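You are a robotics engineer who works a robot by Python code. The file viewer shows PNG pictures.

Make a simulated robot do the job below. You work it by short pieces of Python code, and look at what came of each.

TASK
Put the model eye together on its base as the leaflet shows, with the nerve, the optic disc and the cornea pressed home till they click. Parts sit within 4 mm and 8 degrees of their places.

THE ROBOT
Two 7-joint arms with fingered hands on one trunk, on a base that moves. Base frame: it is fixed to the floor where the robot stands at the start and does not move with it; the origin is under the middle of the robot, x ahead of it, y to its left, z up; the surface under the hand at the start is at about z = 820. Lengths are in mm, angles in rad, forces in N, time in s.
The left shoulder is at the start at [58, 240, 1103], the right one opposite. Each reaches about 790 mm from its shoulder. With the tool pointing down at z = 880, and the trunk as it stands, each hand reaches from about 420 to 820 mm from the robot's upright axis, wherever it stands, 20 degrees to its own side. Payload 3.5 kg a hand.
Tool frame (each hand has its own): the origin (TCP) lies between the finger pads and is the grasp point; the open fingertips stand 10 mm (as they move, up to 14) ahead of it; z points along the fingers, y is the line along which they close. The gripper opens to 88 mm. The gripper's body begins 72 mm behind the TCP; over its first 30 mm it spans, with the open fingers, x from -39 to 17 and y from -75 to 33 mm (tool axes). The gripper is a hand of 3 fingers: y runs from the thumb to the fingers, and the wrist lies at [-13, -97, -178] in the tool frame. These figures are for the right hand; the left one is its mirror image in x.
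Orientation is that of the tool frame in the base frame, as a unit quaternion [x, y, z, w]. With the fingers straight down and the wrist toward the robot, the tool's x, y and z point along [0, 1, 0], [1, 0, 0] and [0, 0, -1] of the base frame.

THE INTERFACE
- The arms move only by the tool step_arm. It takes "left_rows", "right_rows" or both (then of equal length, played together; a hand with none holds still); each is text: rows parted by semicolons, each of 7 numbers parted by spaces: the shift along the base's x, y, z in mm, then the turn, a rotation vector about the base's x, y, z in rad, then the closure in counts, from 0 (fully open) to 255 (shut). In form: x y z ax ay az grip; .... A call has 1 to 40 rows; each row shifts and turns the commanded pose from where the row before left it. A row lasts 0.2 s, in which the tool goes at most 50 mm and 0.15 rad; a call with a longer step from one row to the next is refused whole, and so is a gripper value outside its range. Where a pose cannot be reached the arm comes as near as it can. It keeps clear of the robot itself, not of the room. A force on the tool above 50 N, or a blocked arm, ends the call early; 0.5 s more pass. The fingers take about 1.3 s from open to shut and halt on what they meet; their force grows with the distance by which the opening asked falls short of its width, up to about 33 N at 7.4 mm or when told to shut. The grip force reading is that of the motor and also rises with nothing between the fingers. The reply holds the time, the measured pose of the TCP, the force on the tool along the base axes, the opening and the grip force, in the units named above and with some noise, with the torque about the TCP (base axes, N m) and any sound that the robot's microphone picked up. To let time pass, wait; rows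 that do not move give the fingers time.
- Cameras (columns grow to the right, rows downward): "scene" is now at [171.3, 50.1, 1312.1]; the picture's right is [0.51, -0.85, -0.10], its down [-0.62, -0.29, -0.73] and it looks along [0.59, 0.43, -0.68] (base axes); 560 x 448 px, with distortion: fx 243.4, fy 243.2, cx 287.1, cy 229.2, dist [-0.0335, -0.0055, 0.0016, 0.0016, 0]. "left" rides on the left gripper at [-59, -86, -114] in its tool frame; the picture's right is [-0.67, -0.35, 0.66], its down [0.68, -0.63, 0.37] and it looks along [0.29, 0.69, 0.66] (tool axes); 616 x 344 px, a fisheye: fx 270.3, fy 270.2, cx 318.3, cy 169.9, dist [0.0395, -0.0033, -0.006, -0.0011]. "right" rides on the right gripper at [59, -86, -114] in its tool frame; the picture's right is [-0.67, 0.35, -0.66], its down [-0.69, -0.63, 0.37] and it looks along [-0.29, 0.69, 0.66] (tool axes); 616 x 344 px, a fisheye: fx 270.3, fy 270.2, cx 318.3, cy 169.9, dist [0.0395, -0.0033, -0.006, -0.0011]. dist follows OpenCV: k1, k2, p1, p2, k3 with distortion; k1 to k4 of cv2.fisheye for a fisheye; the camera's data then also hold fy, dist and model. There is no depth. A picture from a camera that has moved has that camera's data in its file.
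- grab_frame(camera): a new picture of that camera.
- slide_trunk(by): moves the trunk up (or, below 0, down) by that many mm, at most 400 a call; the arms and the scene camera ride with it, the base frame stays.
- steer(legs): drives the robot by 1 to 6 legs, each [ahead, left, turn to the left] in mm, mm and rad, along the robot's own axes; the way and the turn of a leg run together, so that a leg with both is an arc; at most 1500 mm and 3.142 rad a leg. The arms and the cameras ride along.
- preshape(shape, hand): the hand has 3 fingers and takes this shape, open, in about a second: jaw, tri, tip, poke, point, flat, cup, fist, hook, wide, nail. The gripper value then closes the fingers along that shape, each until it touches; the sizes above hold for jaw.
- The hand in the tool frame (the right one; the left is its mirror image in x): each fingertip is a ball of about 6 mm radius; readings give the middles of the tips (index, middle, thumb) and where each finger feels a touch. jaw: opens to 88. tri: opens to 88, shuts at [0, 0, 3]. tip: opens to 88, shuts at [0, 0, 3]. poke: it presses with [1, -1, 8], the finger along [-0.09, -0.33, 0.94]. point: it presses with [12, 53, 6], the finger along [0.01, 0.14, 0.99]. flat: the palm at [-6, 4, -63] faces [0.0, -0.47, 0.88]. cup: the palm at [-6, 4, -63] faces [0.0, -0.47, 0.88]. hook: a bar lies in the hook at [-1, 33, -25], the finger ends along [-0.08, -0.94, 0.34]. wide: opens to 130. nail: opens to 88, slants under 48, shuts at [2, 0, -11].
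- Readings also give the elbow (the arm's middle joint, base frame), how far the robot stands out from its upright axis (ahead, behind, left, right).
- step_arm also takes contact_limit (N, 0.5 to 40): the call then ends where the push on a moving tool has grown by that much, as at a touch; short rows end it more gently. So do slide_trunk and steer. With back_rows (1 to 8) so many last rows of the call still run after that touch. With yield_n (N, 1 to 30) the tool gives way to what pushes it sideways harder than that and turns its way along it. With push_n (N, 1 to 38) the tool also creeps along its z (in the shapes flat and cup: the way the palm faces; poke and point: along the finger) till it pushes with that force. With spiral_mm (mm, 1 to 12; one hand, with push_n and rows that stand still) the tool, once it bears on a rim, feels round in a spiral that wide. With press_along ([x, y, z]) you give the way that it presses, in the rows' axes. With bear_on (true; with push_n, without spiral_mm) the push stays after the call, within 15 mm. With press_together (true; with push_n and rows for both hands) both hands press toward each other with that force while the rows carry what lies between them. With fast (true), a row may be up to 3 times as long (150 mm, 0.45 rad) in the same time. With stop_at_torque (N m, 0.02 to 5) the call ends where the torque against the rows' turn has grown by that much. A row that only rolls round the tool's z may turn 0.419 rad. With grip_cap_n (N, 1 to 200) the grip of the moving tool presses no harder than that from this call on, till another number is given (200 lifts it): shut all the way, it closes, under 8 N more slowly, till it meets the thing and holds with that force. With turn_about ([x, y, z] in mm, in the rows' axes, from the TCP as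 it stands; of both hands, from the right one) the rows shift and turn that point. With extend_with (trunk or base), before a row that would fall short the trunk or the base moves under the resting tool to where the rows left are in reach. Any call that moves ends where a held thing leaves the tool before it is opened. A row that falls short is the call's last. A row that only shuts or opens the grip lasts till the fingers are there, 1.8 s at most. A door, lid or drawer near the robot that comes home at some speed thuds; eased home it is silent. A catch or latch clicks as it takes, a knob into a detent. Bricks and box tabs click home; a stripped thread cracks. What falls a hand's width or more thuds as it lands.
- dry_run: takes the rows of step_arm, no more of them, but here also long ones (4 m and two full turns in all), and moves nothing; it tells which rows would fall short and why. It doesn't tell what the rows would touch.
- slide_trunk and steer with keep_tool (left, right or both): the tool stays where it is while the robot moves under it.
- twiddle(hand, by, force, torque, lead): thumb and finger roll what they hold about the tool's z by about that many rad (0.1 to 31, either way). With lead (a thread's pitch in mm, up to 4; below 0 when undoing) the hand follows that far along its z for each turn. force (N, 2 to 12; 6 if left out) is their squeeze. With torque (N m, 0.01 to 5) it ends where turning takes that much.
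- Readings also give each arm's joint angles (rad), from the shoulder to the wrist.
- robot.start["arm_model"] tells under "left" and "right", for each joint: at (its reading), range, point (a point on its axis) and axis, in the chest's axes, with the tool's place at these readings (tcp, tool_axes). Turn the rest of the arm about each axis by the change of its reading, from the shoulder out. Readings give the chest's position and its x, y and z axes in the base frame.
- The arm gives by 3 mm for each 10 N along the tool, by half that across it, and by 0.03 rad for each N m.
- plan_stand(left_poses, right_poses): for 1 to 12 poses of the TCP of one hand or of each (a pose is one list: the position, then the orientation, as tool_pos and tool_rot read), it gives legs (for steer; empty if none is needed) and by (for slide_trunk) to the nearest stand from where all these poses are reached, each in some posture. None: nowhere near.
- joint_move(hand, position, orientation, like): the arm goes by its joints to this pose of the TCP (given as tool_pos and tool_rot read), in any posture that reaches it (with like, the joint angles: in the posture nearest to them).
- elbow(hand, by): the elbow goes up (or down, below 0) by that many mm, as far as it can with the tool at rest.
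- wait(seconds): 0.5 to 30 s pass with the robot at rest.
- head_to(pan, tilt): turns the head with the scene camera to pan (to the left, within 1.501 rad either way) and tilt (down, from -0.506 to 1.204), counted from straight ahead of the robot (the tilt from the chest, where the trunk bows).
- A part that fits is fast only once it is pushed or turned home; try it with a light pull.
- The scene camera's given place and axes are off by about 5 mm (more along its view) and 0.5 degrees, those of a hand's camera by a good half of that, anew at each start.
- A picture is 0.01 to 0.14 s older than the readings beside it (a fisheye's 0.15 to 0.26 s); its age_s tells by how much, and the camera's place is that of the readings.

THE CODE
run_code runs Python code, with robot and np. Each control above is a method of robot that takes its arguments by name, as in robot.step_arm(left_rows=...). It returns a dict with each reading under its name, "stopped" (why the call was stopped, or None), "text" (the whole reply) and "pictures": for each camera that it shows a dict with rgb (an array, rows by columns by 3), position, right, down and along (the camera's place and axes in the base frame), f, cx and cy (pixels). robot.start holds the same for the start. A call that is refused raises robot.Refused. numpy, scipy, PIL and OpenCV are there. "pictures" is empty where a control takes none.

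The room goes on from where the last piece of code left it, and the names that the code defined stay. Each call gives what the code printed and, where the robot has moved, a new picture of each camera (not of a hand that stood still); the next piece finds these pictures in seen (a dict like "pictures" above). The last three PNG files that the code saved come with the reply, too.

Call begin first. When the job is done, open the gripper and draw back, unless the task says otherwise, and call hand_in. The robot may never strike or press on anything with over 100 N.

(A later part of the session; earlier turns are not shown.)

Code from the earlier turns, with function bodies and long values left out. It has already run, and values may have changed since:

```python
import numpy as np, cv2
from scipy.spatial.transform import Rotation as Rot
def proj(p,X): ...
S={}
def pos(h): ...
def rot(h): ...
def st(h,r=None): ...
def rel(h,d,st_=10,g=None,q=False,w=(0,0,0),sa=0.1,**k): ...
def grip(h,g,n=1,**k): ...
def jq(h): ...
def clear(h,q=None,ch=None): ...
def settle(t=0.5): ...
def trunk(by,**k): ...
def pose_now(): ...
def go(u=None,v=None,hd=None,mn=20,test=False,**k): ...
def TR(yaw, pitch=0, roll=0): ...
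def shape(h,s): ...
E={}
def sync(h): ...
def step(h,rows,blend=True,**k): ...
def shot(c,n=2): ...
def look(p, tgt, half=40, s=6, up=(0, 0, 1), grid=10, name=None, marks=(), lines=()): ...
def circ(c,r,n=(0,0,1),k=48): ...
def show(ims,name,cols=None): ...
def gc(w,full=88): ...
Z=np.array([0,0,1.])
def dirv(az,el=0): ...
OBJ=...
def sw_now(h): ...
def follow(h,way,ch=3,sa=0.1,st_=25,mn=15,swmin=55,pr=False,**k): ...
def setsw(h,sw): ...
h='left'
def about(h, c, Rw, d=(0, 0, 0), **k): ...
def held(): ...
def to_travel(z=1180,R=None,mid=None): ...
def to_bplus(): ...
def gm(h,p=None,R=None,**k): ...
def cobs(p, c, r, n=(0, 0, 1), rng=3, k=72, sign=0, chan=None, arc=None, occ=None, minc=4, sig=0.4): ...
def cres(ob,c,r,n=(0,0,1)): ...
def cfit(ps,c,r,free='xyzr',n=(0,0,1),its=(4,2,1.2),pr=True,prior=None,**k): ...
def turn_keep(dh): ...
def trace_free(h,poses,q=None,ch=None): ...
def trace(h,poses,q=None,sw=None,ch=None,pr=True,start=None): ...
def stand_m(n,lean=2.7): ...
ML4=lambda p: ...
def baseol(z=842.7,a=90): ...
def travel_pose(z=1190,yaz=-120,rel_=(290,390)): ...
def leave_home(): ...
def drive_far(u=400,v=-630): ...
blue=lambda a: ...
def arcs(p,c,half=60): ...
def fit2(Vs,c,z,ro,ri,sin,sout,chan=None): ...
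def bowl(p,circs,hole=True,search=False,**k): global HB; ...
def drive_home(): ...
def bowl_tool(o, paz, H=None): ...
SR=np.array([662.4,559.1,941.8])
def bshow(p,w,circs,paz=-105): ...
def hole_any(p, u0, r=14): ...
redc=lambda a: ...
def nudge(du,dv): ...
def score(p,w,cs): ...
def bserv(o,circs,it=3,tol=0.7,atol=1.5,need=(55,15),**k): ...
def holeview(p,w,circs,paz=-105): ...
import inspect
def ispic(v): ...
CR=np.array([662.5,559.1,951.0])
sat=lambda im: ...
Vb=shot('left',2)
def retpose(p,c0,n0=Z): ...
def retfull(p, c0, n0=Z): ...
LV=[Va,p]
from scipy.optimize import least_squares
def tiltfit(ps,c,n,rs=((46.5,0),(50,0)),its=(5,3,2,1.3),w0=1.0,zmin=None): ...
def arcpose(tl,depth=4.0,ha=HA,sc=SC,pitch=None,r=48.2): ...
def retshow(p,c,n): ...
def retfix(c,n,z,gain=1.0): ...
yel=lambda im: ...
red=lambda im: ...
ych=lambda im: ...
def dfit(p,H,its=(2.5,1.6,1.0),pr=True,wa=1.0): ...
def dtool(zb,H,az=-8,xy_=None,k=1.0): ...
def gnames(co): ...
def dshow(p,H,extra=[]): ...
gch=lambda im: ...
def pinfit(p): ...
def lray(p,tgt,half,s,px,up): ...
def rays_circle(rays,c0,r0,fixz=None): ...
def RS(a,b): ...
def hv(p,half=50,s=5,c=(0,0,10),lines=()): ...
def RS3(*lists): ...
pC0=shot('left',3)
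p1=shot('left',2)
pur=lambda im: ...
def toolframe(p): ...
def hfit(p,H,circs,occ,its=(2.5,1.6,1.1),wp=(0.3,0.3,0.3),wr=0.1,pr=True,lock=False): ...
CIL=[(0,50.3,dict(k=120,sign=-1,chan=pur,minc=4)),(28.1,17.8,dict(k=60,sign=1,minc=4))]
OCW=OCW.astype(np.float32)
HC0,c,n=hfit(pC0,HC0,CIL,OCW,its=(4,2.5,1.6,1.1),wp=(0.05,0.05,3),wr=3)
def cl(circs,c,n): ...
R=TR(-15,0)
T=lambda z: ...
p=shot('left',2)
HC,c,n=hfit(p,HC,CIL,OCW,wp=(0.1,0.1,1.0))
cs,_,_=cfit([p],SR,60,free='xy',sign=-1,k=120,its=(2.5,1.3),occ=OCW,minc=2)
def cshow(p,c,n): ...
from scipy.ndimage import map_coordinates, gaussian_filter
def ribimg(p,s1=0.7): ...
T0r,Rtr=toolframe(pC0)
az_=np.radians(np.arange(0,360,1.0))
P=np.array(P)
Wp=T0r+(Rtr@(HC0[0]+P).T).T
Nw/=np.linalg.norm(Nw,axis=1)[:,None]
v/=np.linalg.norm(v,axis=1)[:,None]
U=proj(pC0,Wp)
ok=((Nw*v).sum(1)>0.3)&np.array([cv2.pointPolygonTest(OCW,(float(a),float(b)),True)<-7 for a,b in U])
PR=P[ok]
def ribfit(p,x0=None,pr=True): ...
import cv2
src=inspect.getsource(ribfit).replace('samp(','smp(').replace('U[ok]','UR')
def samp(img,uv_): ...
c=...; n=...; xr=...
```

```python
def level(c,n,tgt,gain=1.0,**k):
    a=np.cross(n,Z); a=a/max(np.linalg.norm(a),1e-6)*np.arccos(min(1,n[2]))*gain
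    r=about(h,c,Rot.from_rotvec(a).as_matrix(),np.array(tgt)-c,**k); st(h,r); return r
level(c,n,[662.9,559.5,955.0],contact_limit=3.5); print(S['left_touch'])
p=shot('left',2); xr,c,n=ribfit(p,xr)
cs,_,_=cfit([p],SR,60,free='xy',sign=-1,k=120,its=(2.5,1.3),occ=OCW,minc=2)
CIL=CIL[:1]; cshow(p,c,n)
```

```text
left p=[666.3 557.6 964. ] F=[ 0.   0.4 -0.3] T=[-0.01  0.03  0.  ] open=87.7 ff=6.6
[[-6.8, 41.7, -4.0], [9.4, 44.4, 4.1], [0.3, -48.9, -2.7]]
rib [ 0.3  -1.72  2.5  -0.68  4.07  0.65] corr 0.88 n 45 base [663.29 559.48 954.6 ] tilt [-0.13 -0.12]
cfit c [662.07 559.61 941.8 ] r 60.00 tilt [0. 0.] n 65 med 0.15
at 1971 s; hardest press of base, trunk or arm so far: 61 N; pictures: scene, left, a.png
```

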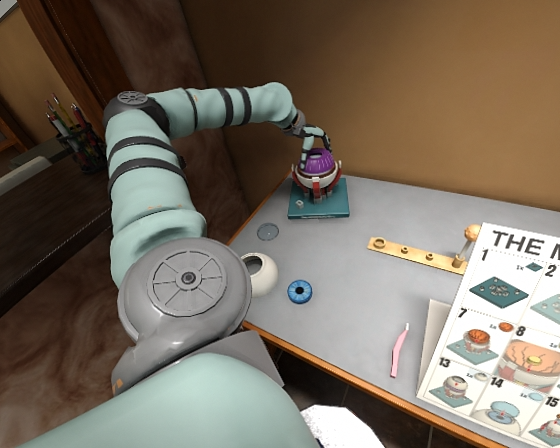

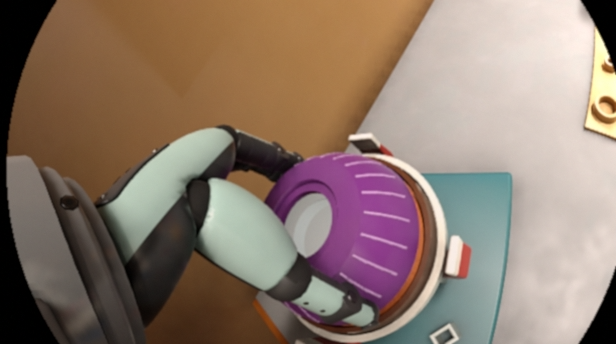

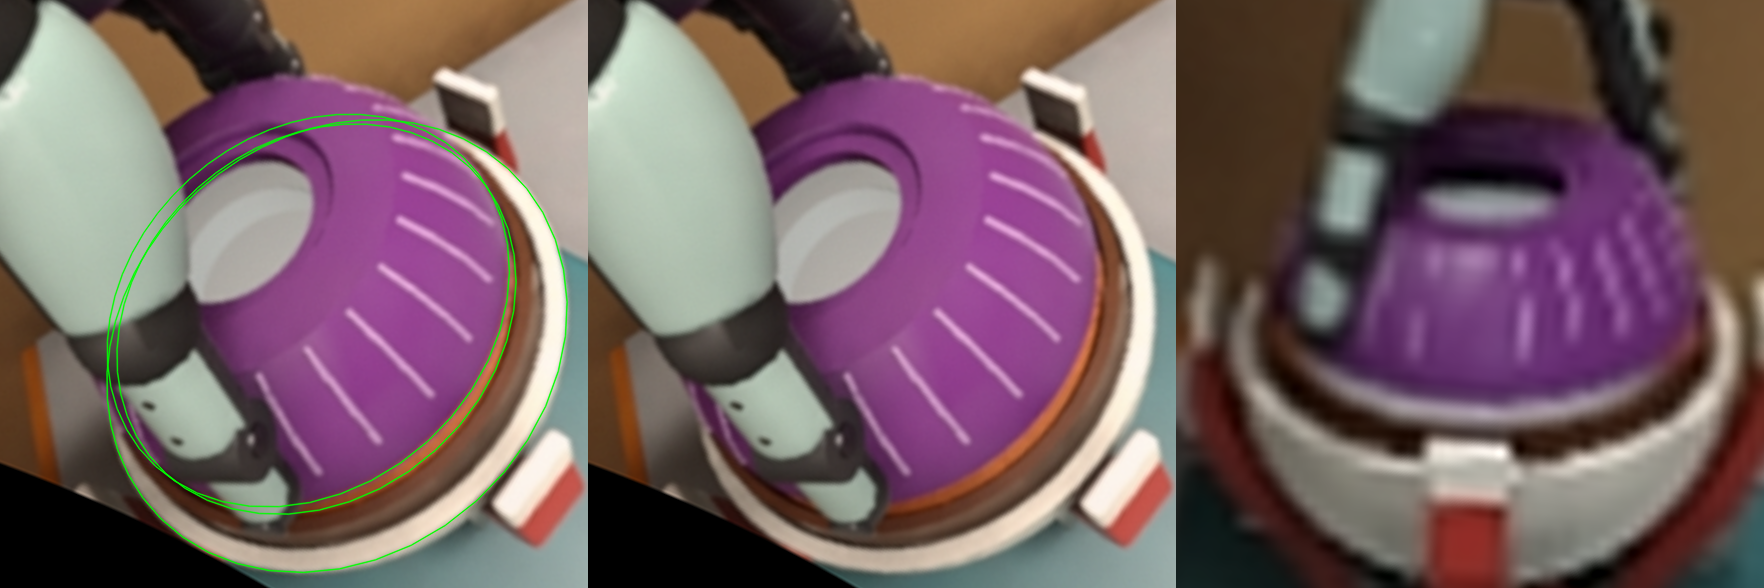

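```python
rel(h,(-0.9,0.2,-1.5),q=True); 
for i in range(6):
    r=rel(h,(0,0,-1.2),st_=1.2,q=True); settle(); F=S['left_mean force']; print(pos(h),F)
    if F[2]>0.6: break
print(S['left_touch'])
p=shot('left',2); xr,c,n=ribfit(p,xr)
cs,_,_=cfit([p],SR,60,free='xy',sign=-1,k=120,its=(2.5,1.3),occ=OCW,minc=2); cshow(p,c,n)
```

```text
[665.7 557.4 961.2] [-0.23, 0.31, -0.43]
[666.2 557.5 960.9] [-0.1, 0.12, -0.83]
[665.  558.6 959.1] [-0.03, 0.45, -0.36]
[665.4 557.6 958.8] [-0.25, 0.23, -0.55]
[664.4 557.6 957.2] [0.47, -0.04, 0.84]
[[-4.8, 42.6, -3.3], [8.8, 46.7, 6.5], [-0.8, -47.8, -2.6]]
rib [-0.07 -0.89  2.75 -0.99  2.23  0.24] corr 0.90 n 46 base [663.26 559.32 947.96] tilt [-0.11  1.7 ]
cfit c [662.44 558.85 941.8 ] r 60.00 tilt [0. 0.] n 64 med 0.21
at 1978 s; hardest press of base, trunk or arm so far: 61 N; pictures: scene, left, a.png
```

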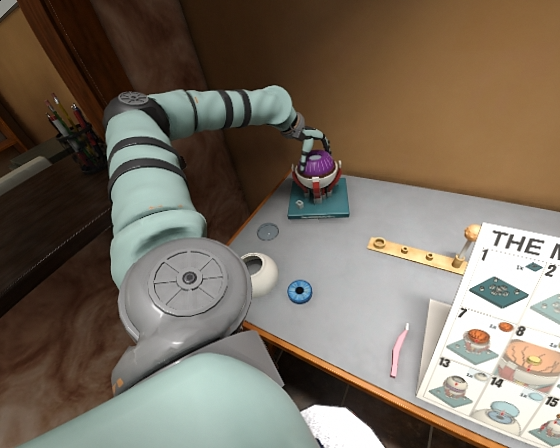

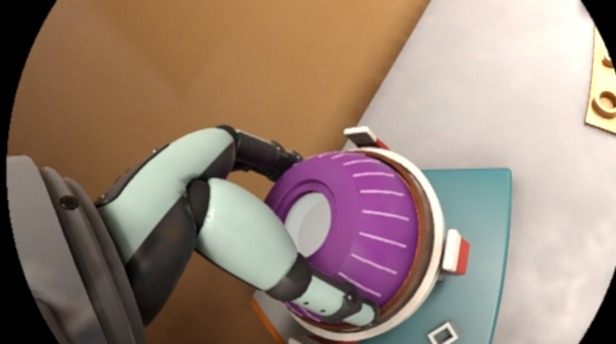

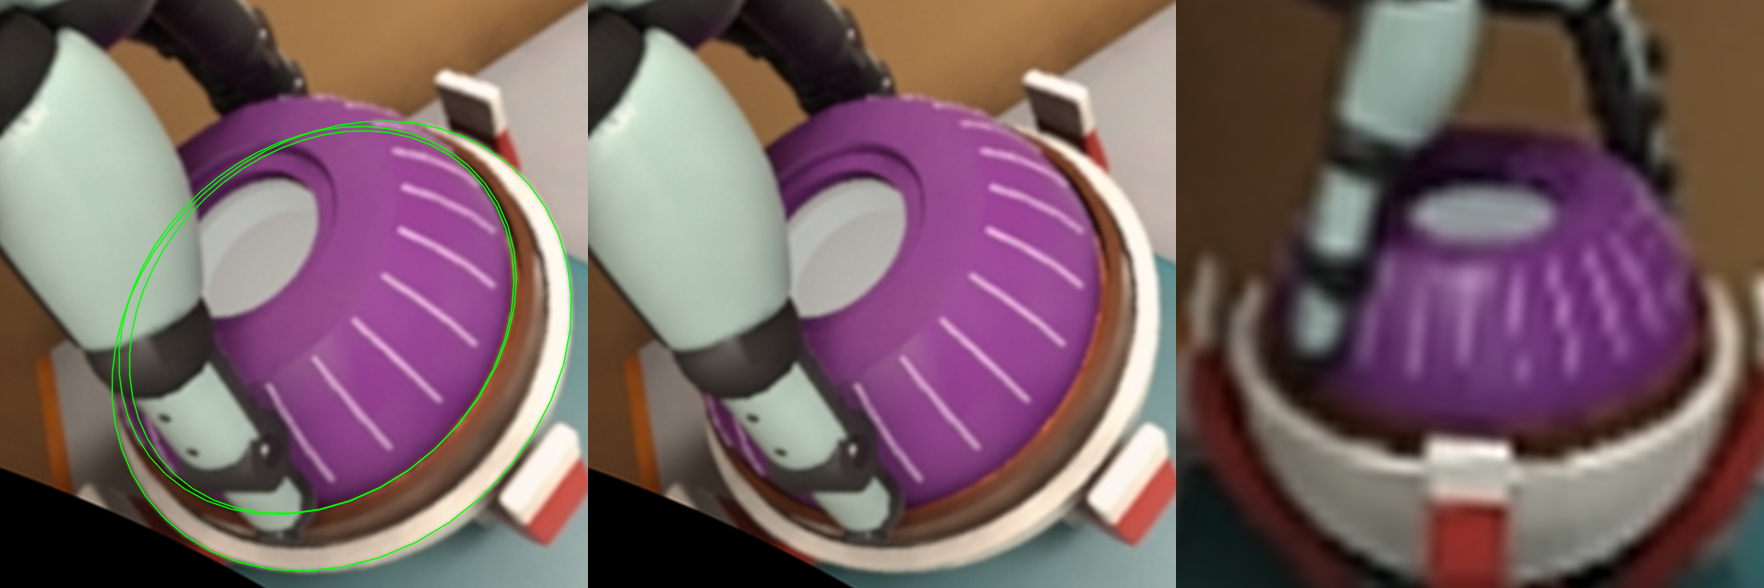

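```python
grip(h,gc(103,130),2); grip(h,gc(112,130),2,grip_cap_n=200)
rel(h,(0,0,35),st_=8,contact_limit=4)
VV=[]
for t in ([660,585,1020],[630,550,1030]):
    gm(h,t,TR(-8,0),q=True); settle(); VV.append(shot('left',3))
s=shot('scene',3)
CT=np.array([662.9,559.4,978.2]); L=[circ(CT,35.3),circ(CT,23.2),circ(CT-3.8*Z,17.8),circ(CR,53.7),circ(CR,50.5)]
show([look(V,CT-20*Z,62,4.4,up=dirv(-8),lines=L) for V in VV]+[look(s,CR,70,3.9)],'a.png')
show([look(V,CT-20*Z,62,4.4,up=dirv(-8)) for V in VV],'b.png')
```

```text
left p=[666.  557.8 956. ] F=[-0.3  1.   0.1] T=[0.   0.01 0.  ] open=103.8 ff=0.0
left p=[666.  557.8 956. ] F=[-0.3 -0.5 -0.3] T=[ 0.   -0.02  0.  ] open=111.0 ff=0.1
left p=[665.1 556.9 992.5] F=[ 0.7 -0.8 -0.5] T=[ 0.01  0.03 -0.02] open=111.0 ff=0.1
at 1987 s; hardest press of base, trunk or arm so far: 61 N; pictures: scene, left, a.png, b.png
```

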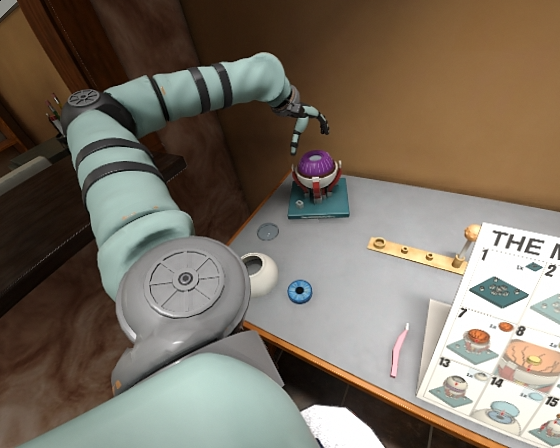

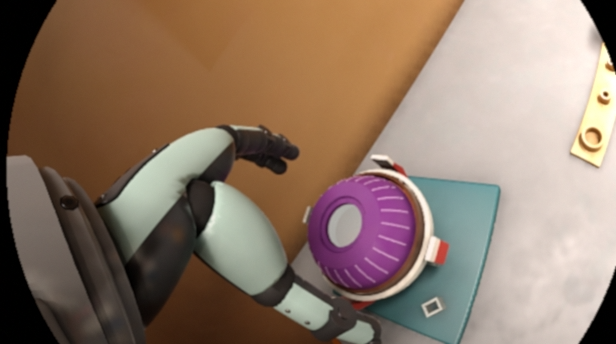

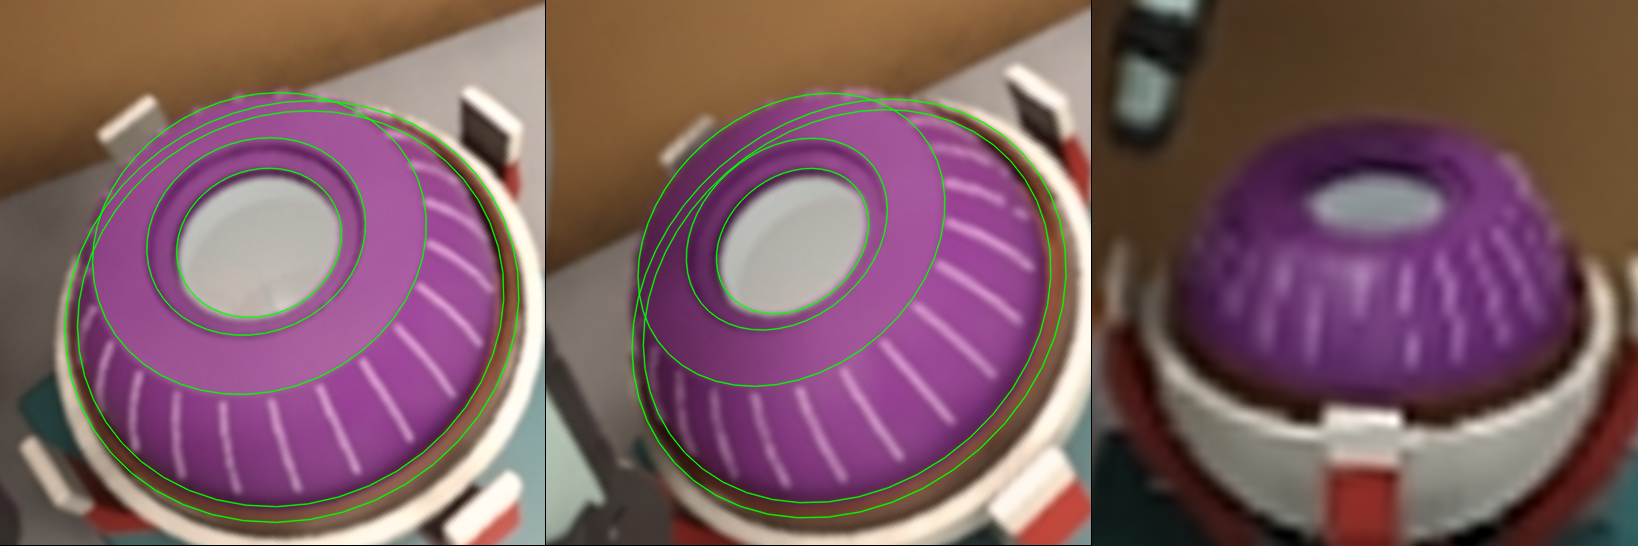

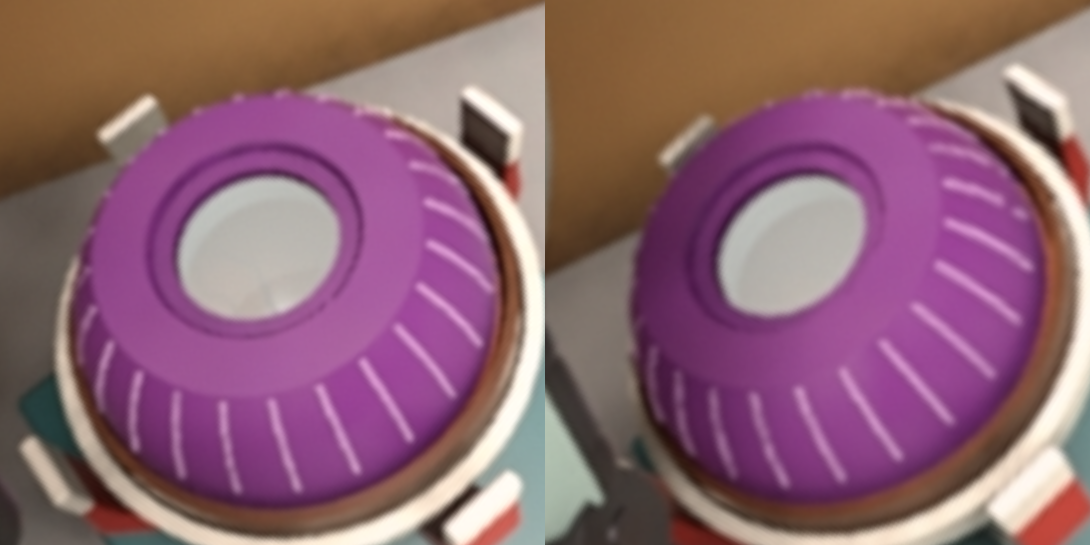

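```python
lum=lambda im: im[...,1].astype(float)
cfit(VV,CT-4.5*Z,17.5,free='xyzr',sign=-1,k=60,its=(2,1.3),chan=lum)
cfit(VV,CT,35.3,free='xyzab',sign=0,k=90,its=(1.5,1.0),minc=1.0)
OBJ['eye']=([662.7,559.3],60,980)
gm(h,[620,480,1040],TR(-15,0),q=True); shape(h,'jaw'); sync(h); grip(h,gc(30),2)
trunk(1300-S['chest position'][2]); sync(h); print(pos(h),jq(h),sw_now(h))
go(u=10,v=58,mn=15); sync(h); to_bplus(); go(hd=0.3); sync(h); print(pos(h),jq(h),sw_now(h))
```

```text
cfit c [662.13 559.81 973.44] r 17.15 tilt [0. 0.] n 120 med 0.22
cfit c [662.42 559.86 978.38] r 35.30 tilt [0.25 0.87] n 145 med 0.19
jaw 80.0 [[-4.5, 49.8, 1.9], [8.9, 50.6, 2.5], [-0.6, -51.9, 0.9]]
left p=[ 618.7  479.  1041.2] F=[-0.6  0.4 -0.2] T=[ 0.02 -0.02  0.  ] open=28.6 ff=0.1
trunk None [-20.0, 205.6, 1303.2] [0.0165, -0.0052, 0.9999] [-379.0, 76.0]
[ 619.4  480.2 1219. ] [ 0.99  1.76 -0.89  1.69  1.89 -1.17  0.72] 97.747320612959
way [ 10.    58.   -30.31] {'col': 29}
at [ 11.12  60.   -30.54]
('leaf', 188)
left p=[ 679.6  177.7 1338.1] F=[ 0.3  0.2 -0.5] T=[-0.03 -0.01 -0.03] open=29.0 ff=0.1
[1.094, 1.566, -0.866, 1.806, 0.974, -0.48, 0.738] [322.9, 494.6, 1363.9]
left p=[ 527.3   -0.9 1397.5] F=[ 0.8  0.  -0.1] T=[-0.01 -0.03 -0.03] open=29.0 ff=0.0
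[1.349, 1.417, -1.037, 1.908, 0.047, 0.297, 0.78] [359.1, 449.4, 1369.1]
left p=[ 415.4  318.8 1175.5] F=[0.3 0.5 0.2] T=[ 0.    0.   -0.02] open=29.0 ff=0.1
[1.021, 1.782, -1.044, 1.857, -1.426, 2.046, 0.536] [271.0, 521.6, 1383.9]
way [11.16 60.3   0.3 ] {'col': 44}
at [14.07 58.82  0.57]
[ 227.3  493.3 1175.4] [ 1.02  1.78 -1.04  1.86 -1.43  2.05  0.54] 103.30727310598503
at 2005 s; hardest press of base, trunk or arm so far: 61 N; pictures: scene, right, left
```

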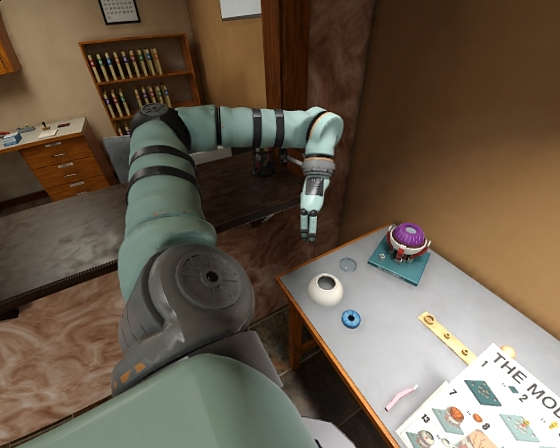

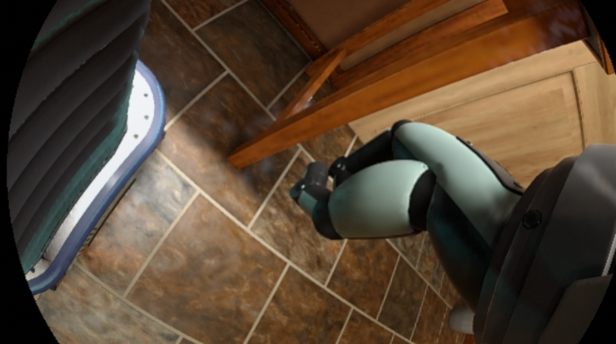

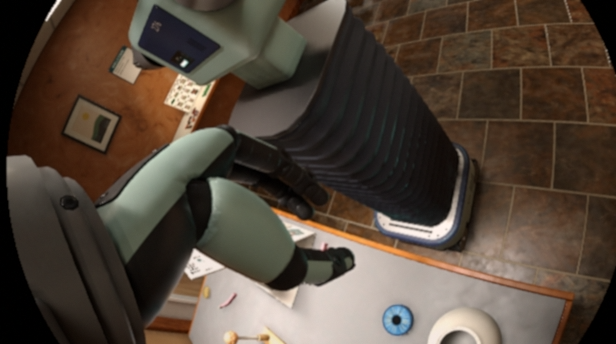

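```python
CT=np.array([662.4,559.8,978.3])
gm(h,pos(h)+25*Z,q=True); drive_far(); sync(h); print(pose_now(),pos(h),jq(h),sw_now(h))
LC=np.array([690,-207,828.]); up=dirv(-88)
show([look(V,LC,35,7,up=up) for V in LV+[Vb]],'a.png')
```

```text
way [  14.09 -630.      0.3 ] {'col': 68, 'legs': 54}
at [  12.71 -631.55    0.69]
way [ 400.   -630.      0.69] {'lbwall': 70, 'legs': 38}
at [ 399.88 -631.49    0.63]
[ 399.78 -631.47    0.69] [ 714.9 -130.  1199.6] [ 1.06  1.79 -1.02  1.84 -1.45  2.14  0.52] 101.3258369411706
at 2014 s; hardest press of base, trunk or arm so far: 61 N; pictures: scene, right, left, a.png
```

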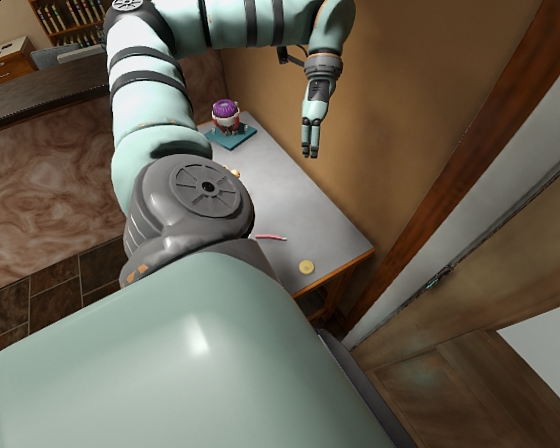

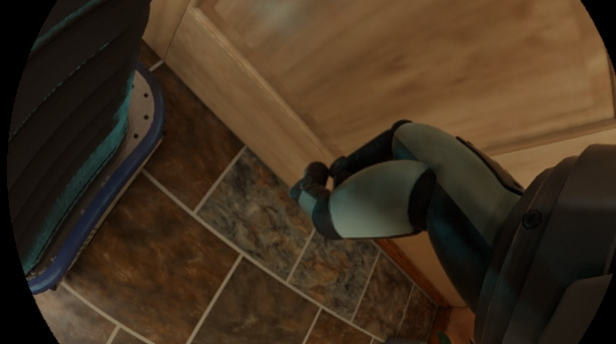

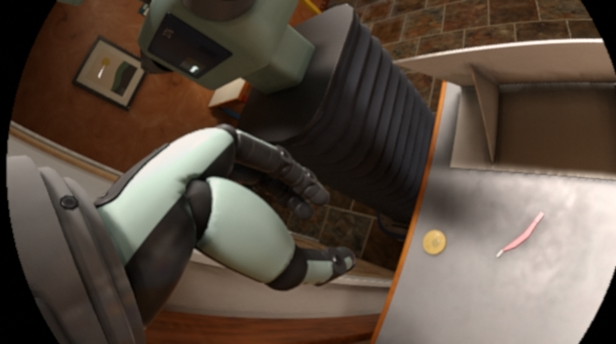

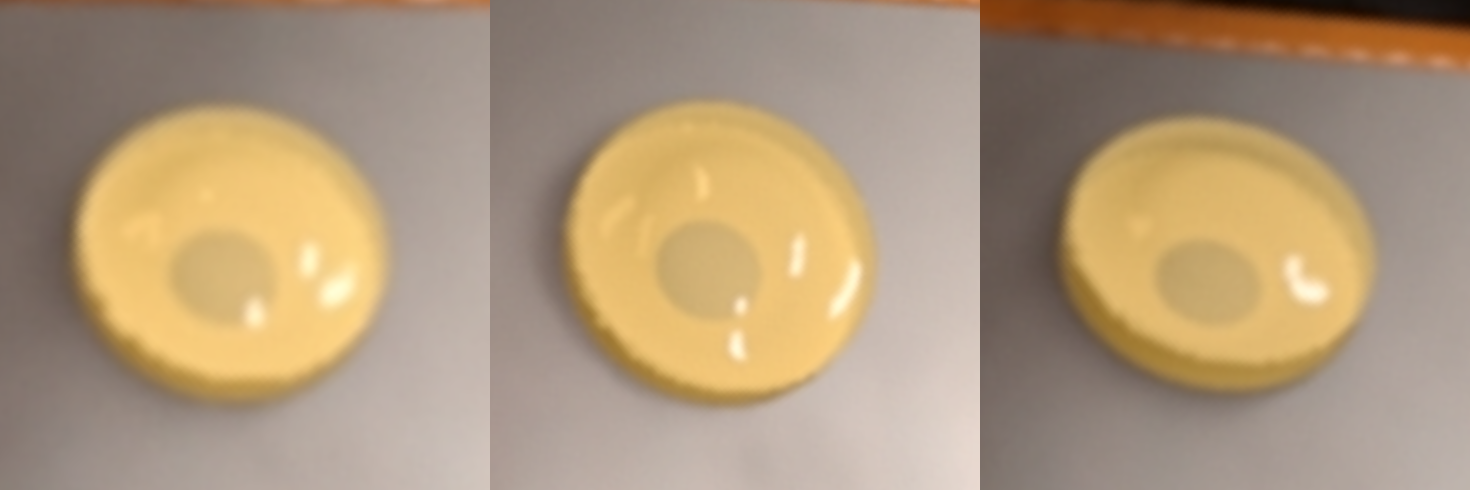

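```python
PV=LV+[Vb]
def RSL(*lists): return [lray(PV[i],LC,35,7,(q[0]-490*i,q[1]),up) for i,l_ in enumerate(lists) for q in l_]
fc,fr=rays_circle(RSL([(169,275),(276,278),(222,228),(224,325)],[(655,268),(762,272),(708,220),(710,321)],[(1155,278),(1262,287),(1205,239),(1212,327)]),[690,-205,822.7],8)
ec,er=rays_circle(RSL([(230,380),(130,337),(320,356),(220,103),(330,150),(110,160)],[(720,393),(615,340),(820,350),(710,100),(810,140)],[(1240,362),(1120,318),(1330,347),(1200,117),(1320,165),(1100,160)]),[690,-205,832],22)
ec2,er2=rays_circle(RSL([(235,404),(130,362),(320,378)],[(720,405),(615,356)],[(1230,392),(1120,350),(1320,366)]),[690,-205,826],22)
L=[circ(fc,fr),circ(ec,er),circ(ec2,er2)]
show([look(V,LC,35,7,up=up,lines=L) for V in PV],'a.png')
for az in (-105,-90,-75,-60):
    R=TR(az,0); t=np.array([*ec[:2],831])
    for sw in (110,125):
        a=trace(h,[(t+150*Z,R),(t,R)],sw=sw,pr=False); q=a[0]; print(az,sw,q,a[1],sorted({k:v for k,v in clear(h,q).items() if k not in('table',)}.items(),key=lambda x:x[1])[:2],'%.3f'%a[3])
```

```text
circle [ 691.66 -205.86  820.57    8.05] rms 0.42
circle [ 691.6  -206.59  830.6    21.95] rms 0.85
circle [ 691.21 -204.91  825.26   21.27] rms 0.36
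-105 110 [ 0.46  1.22 -1.2   1.64 -1.48  1.09  0.95] (0.47, 4) [('leaf', 55), ('bwall', 124)] 0.001
-105 125 [ 0.54  1.24 -1.31  1.64 -1.4   1.03  0.94] (0.47, 4) [('leaf', 69), ('bwall', 124)] 0.000
-90 110 [ 0.34  1.25 -1.1   1.69 -1.43  0.92  1.17] (0.44, 4) [('leaf', 46), ('easel', 110)] 0.002
-90 125 [ 0.5   1.29 -1.32  1.7  -1.26  0.8   1.13] (0.43, 4) [('leaf', 71), ('easel', 110)] 0.000
-75 110 [ 0.21  1.27 -1.    1.75 -1.42  0.74  1.43] (0.38, 4) [('leaf', 31), ('easel', 85)] 0.002
-75 125 [ 0.46  1.34 -1.34  1.76 -1.14  0.56  1.34] (0.36, 4) [('leaf', 60), ('easel', 85)] 0.000
-60 110 [ 0.09  1.28 -0.91  1.82 -1.51  0.55  1.78] (0.32, 4) [('leaf', 12), ('easel', 67)] 0.002
-60 125 [ 0.41  1.37 -1.35  1.83 -1.12  0.32  1.63] (0.28, 4) [('leaf', 49), ('easel', 67)] 0.001
at 2014 s; hardest press of base, trunk or arm so far: 61 N; pictures: a.png
```

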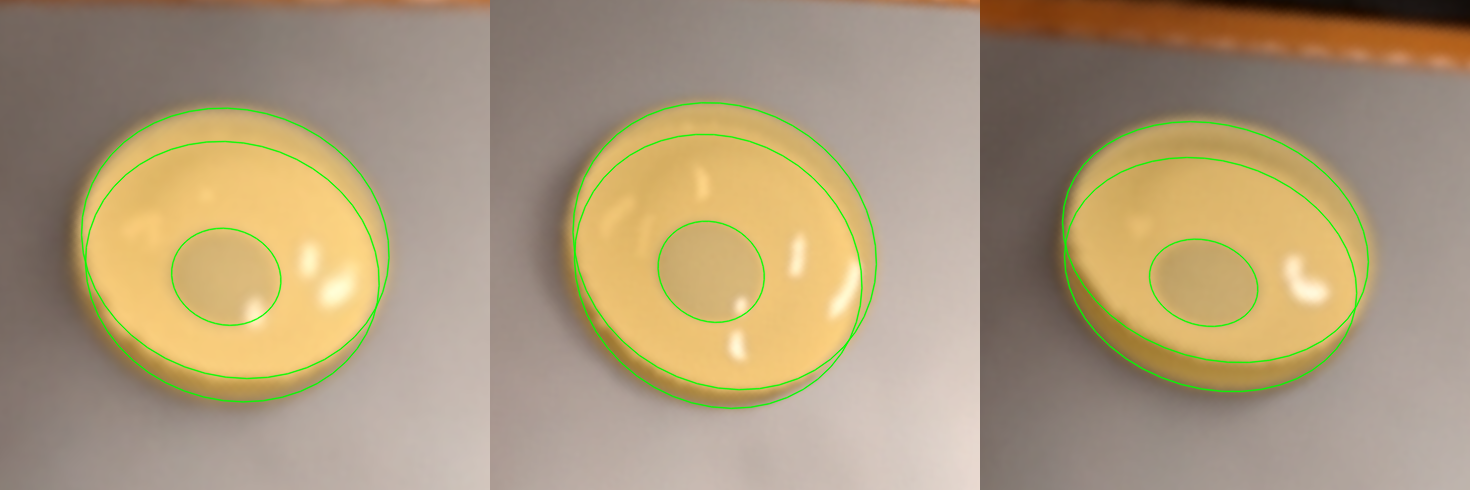

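```python
setsw(h,115); sync(h); R=TR(-103,0); LC=np.array([691.5,-205.6,832.6])
gm(h,[700,-190,950],R,g=gc(56),ch=3); 
if sw_now(h)<120: setsw(h,124); sync(h)
gm(h,LC+np.array([8,-15,30]),R); settle(); pa=shot('left',3)
gm(h,LC+np.array([0,0,14]),R); settle(); pb=shot('left',3); print(S['left_fingertips'],min(clear(h).items(),key=lambda x:x[1]))
L=[circ(LC,22),circ(LC-5.7*Z,22),circ([*LC[:2],822.7],8)]
show([look(V,LC-3*Z,35,7,up=dirv(-103),lines=L) for V in (pa,pb)],'a.png')
```

```text
elbow 59 None sw 113 [ 2.31  1.75 -2.44  1.83 -1.28  1.94  0.47] ('bwall', 75)
err 1.8 mm 0.3 deg q [ 1.38  1.49 -2.15  1.92 -0.91  0.87  0.85] sw 135 ('bwall', 117) left p=[ 701.4 -190.4  949. ] F=[-0.1  0.9  0.1] T=[ 0.   -0.01  0.  ] open=55.9 ff=0.0
err 2.9 mm 0.3 deg q [ 1.14  1.26 -2.08  1.78 -0.81  0.67  0.83] sw 138 ('table', 112) left p=[ 698.3 -219.2  864.9] F=[ 0.   0.8 -0.5] T=[ 0.    0.03 -0.02] open=55.9 ff=0.0
err 1.5 mm 0.3 deg q [ 1.07  1.26 -2.05  1.71 -0.79  0.7   0.75] sw 140 ('table', 95) left p=[ 690.6 -204.7  847.3] F=[ 0.9  1.2 -0.1] T=[-0.02 -0.03 -0.01] open=55.9 ff=0.0
[[-4.3, 33.9, 2.3], [9.1, 33.5, 3.5], [0.3, -35.4, 2.9]] ('table', 96)
at 2024 s; hardest press of base, trunk or arm so far: 61 N; pictures: scene, left, a.png
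```

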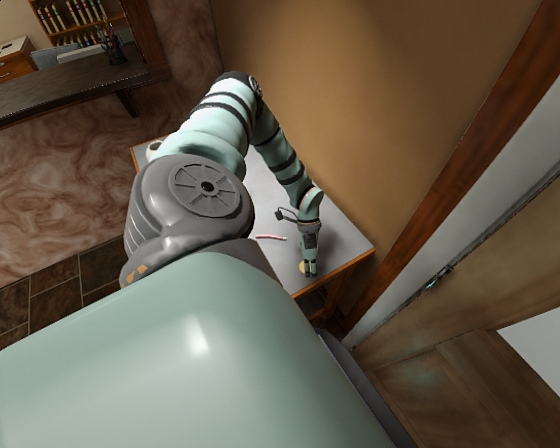

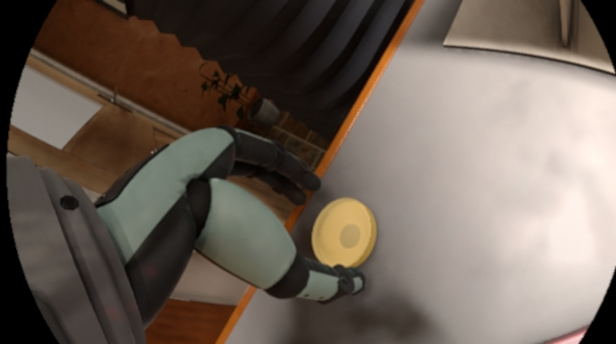

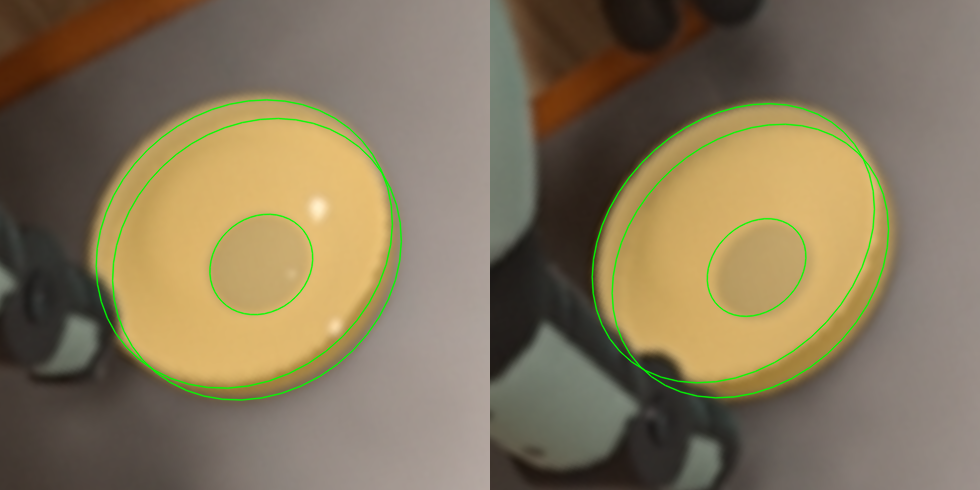

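```python
t=np.array([691.3,-205.4,829.0])-R@np.array([1.7,0.0,3.0]); d=t-pos(h); rel(h,d,st_=3,contact_limit=3.5); settle(); print(pos(h)-t)
grip(h,255,5,grip_cap_n=6); settle(); print(S['left_touch'],S['left_fingertips'],S['left_mean force'],pos(h))
pL0=shot('left',3); zL0=pos(h)[2]
rel(h,(0,0,9),st_=3); settle(1); p1=shot('left',2); print(S['left_touch'],S['left_mean force'],S['left_opening'])
shake=[[0,0,12,0,0,0,255],[0,0,-12,0,0,0,255],[12,0,0,0,0,0,255],[-12,0,0,0,0,0,255],[0,12,0,0,0,0,255],[0,-12,0,0,0,0,255]]
r=step(h,shake*2)
settle(15); print(S['left_touch'],S['left_fingertips'],S['left_mean force'],S['left_opening']); p=shot('left',2)
show([hv(V,35,7,(0,0,2)) for V in (pL0,p1,p)],'a.png')
```

```text
left p=[ 689.2 -203.7  831.6] F=[ 0.1 -0.8  0. ] T=[ 0.    0.02 -0.01] open=55.9 ff=0.0
[-0.34  1.42 -0.3 ]
left p=[ 689.3 -203.6  831.6] F=[-0.3  0.3 -1.3] T=[ 0.01 -0.02  0.01] open=38.2 ff=6.0
[[-4.3, 19.8, 3.2], [8.0, 20.2, 3.2], [1.3, -23.2, 1.4]] [[-5.1, 24.1, 3.4], [9.6, 24.7, 2.9], [0.6, -27.3, 2.1]] [0.35, 0.15, -0.01] [ 689.3 -203.6  831.6]
left p=[ 690.7 -204.7  840.2] F=[-0.1  0.6 -0.4] T=[ 0.01 -0.01 -0.01] open=37.6 ff=5.8
[[-4.1, 19.8, 4.3], [7.8, 19.6, 2.9], [0.9, -23.2, 2.1]] [0.26, 0.17, -0.15] 37.1
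[[-4.4, 20.1, 3.5], [7.4, 20.0, 3.5], [0.1, -23.0, 2.8]] [[-4.7, 23.9, 3.4], [9.2, 23.9, 4.3], [-1.5, -27.0, 2.5]] [0.02, 0.01, -0.14] 36.8
at 2050 s; hardest press of base, trunk or arm so far: 61 N; pictures: scene, left, a.png
```

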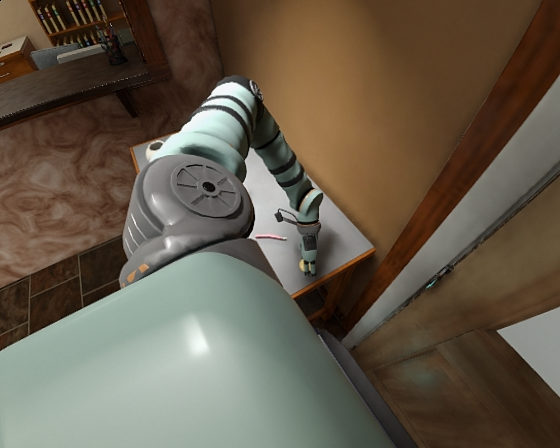

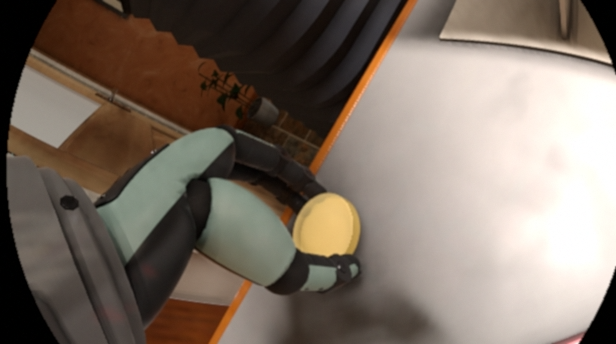

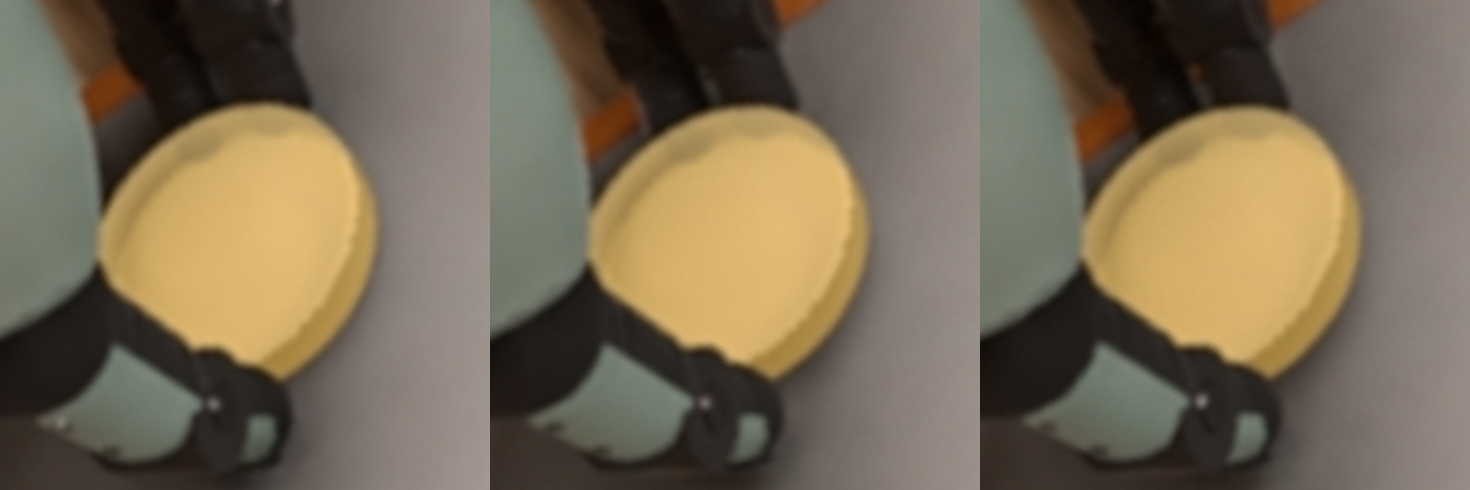

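```python
to_travel(1200,TR(-118,0)); held(); p=shot('left',2)
show([hv(V,35,7,(0,0,2)) for V in (pL0,p)],'a.png')
```

```text
elbow -45 None sw 122 [ 0.81  1.45 -1.54  1.89 -1.24  0.94  1.02] ('leaf', 128)
elbow -47 None sw 106 [ 0.46  1.58 -0.84  1.98 -1.44  1.46  0.93] ('bwall', 111)
err 1.6 mm 0.6 deg q [ 0.79  1.77 -0.71  1.82 -1.49  2.19  0.53] sw 98 ('bwall', 77) left p=[ 713.2 -127.5 1198.6] F=[-0.3 -0.6  0.1] T=[-0.02 -0.02  0.  ] open=36.9 ff=6.3
touch [[-3.1, 20.7, 3.0], [8.9, 19.9, 2.9], [0.9, -22.6, 2.0]] open 36.9
at 2061 s; hardest press of base, trunk or arm so far: 61 N; pictures: scene, left, a.png
```

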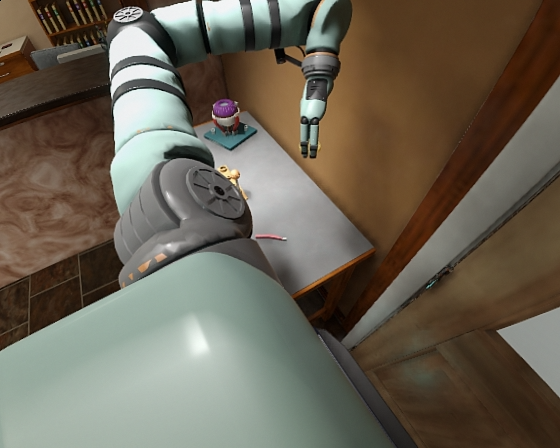

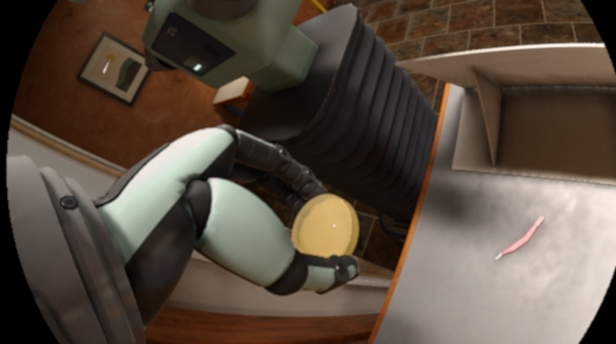

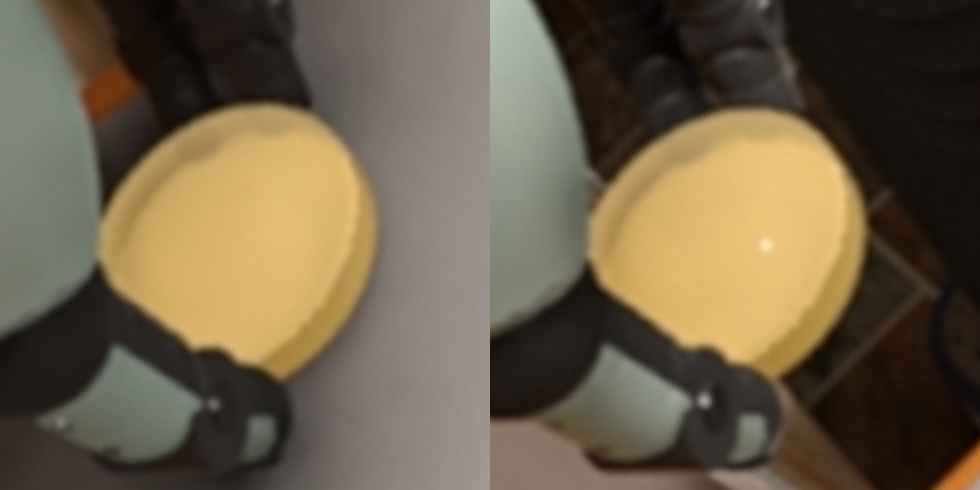

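```python
drive_home(); p=shot('left',2); print(pose_now(),pos(h),jq(h),sw_now(h))
show([hv(V,35,7,(0,0,2)) for V in (pL0,p)],'a.png')
```

```text
way [  10.   -631.47    0.69] {'lbwall': 77, 'legs': 38}
at [   4.5  -635.42    0.8 ]
way [ 4.6 58.   0.8] {'col': 76, 'legs': 62}
at [ 5.23 56.07  1.03]
touch [[-4.0, 20.7, 3.6], [8.1, 19.6, 3.5], [1.7, -23.2, 2.0]] open 37.4
way [  5.3   55.86 -30.  ] {'col': 50}
at [  5.8   59.02 -30.02]
way [ 10.   200.   -30.02] {'col': 49}
at [  9.34 201.62 -30.31]
way [ 36.   200.   -30.31] {'col': 23}
at [ 40.11 197.76 -30.14]
touch [[-3.7, 18.6, 3.8], [7.9, 19.9, 2.7], [0.9, -22.4, 2.8]] open 36.5
[ 40.02 197.78 -30.14] [ 417.   465.4 1201.3] [ 0.78  1.77 -0.69  1.83 -1.48  2.19  0.53] 98.58403383278576
at 2080 s; hardest press of base, trunk or arm so far: 61 N; pictures: scene, right, left, a.png
```

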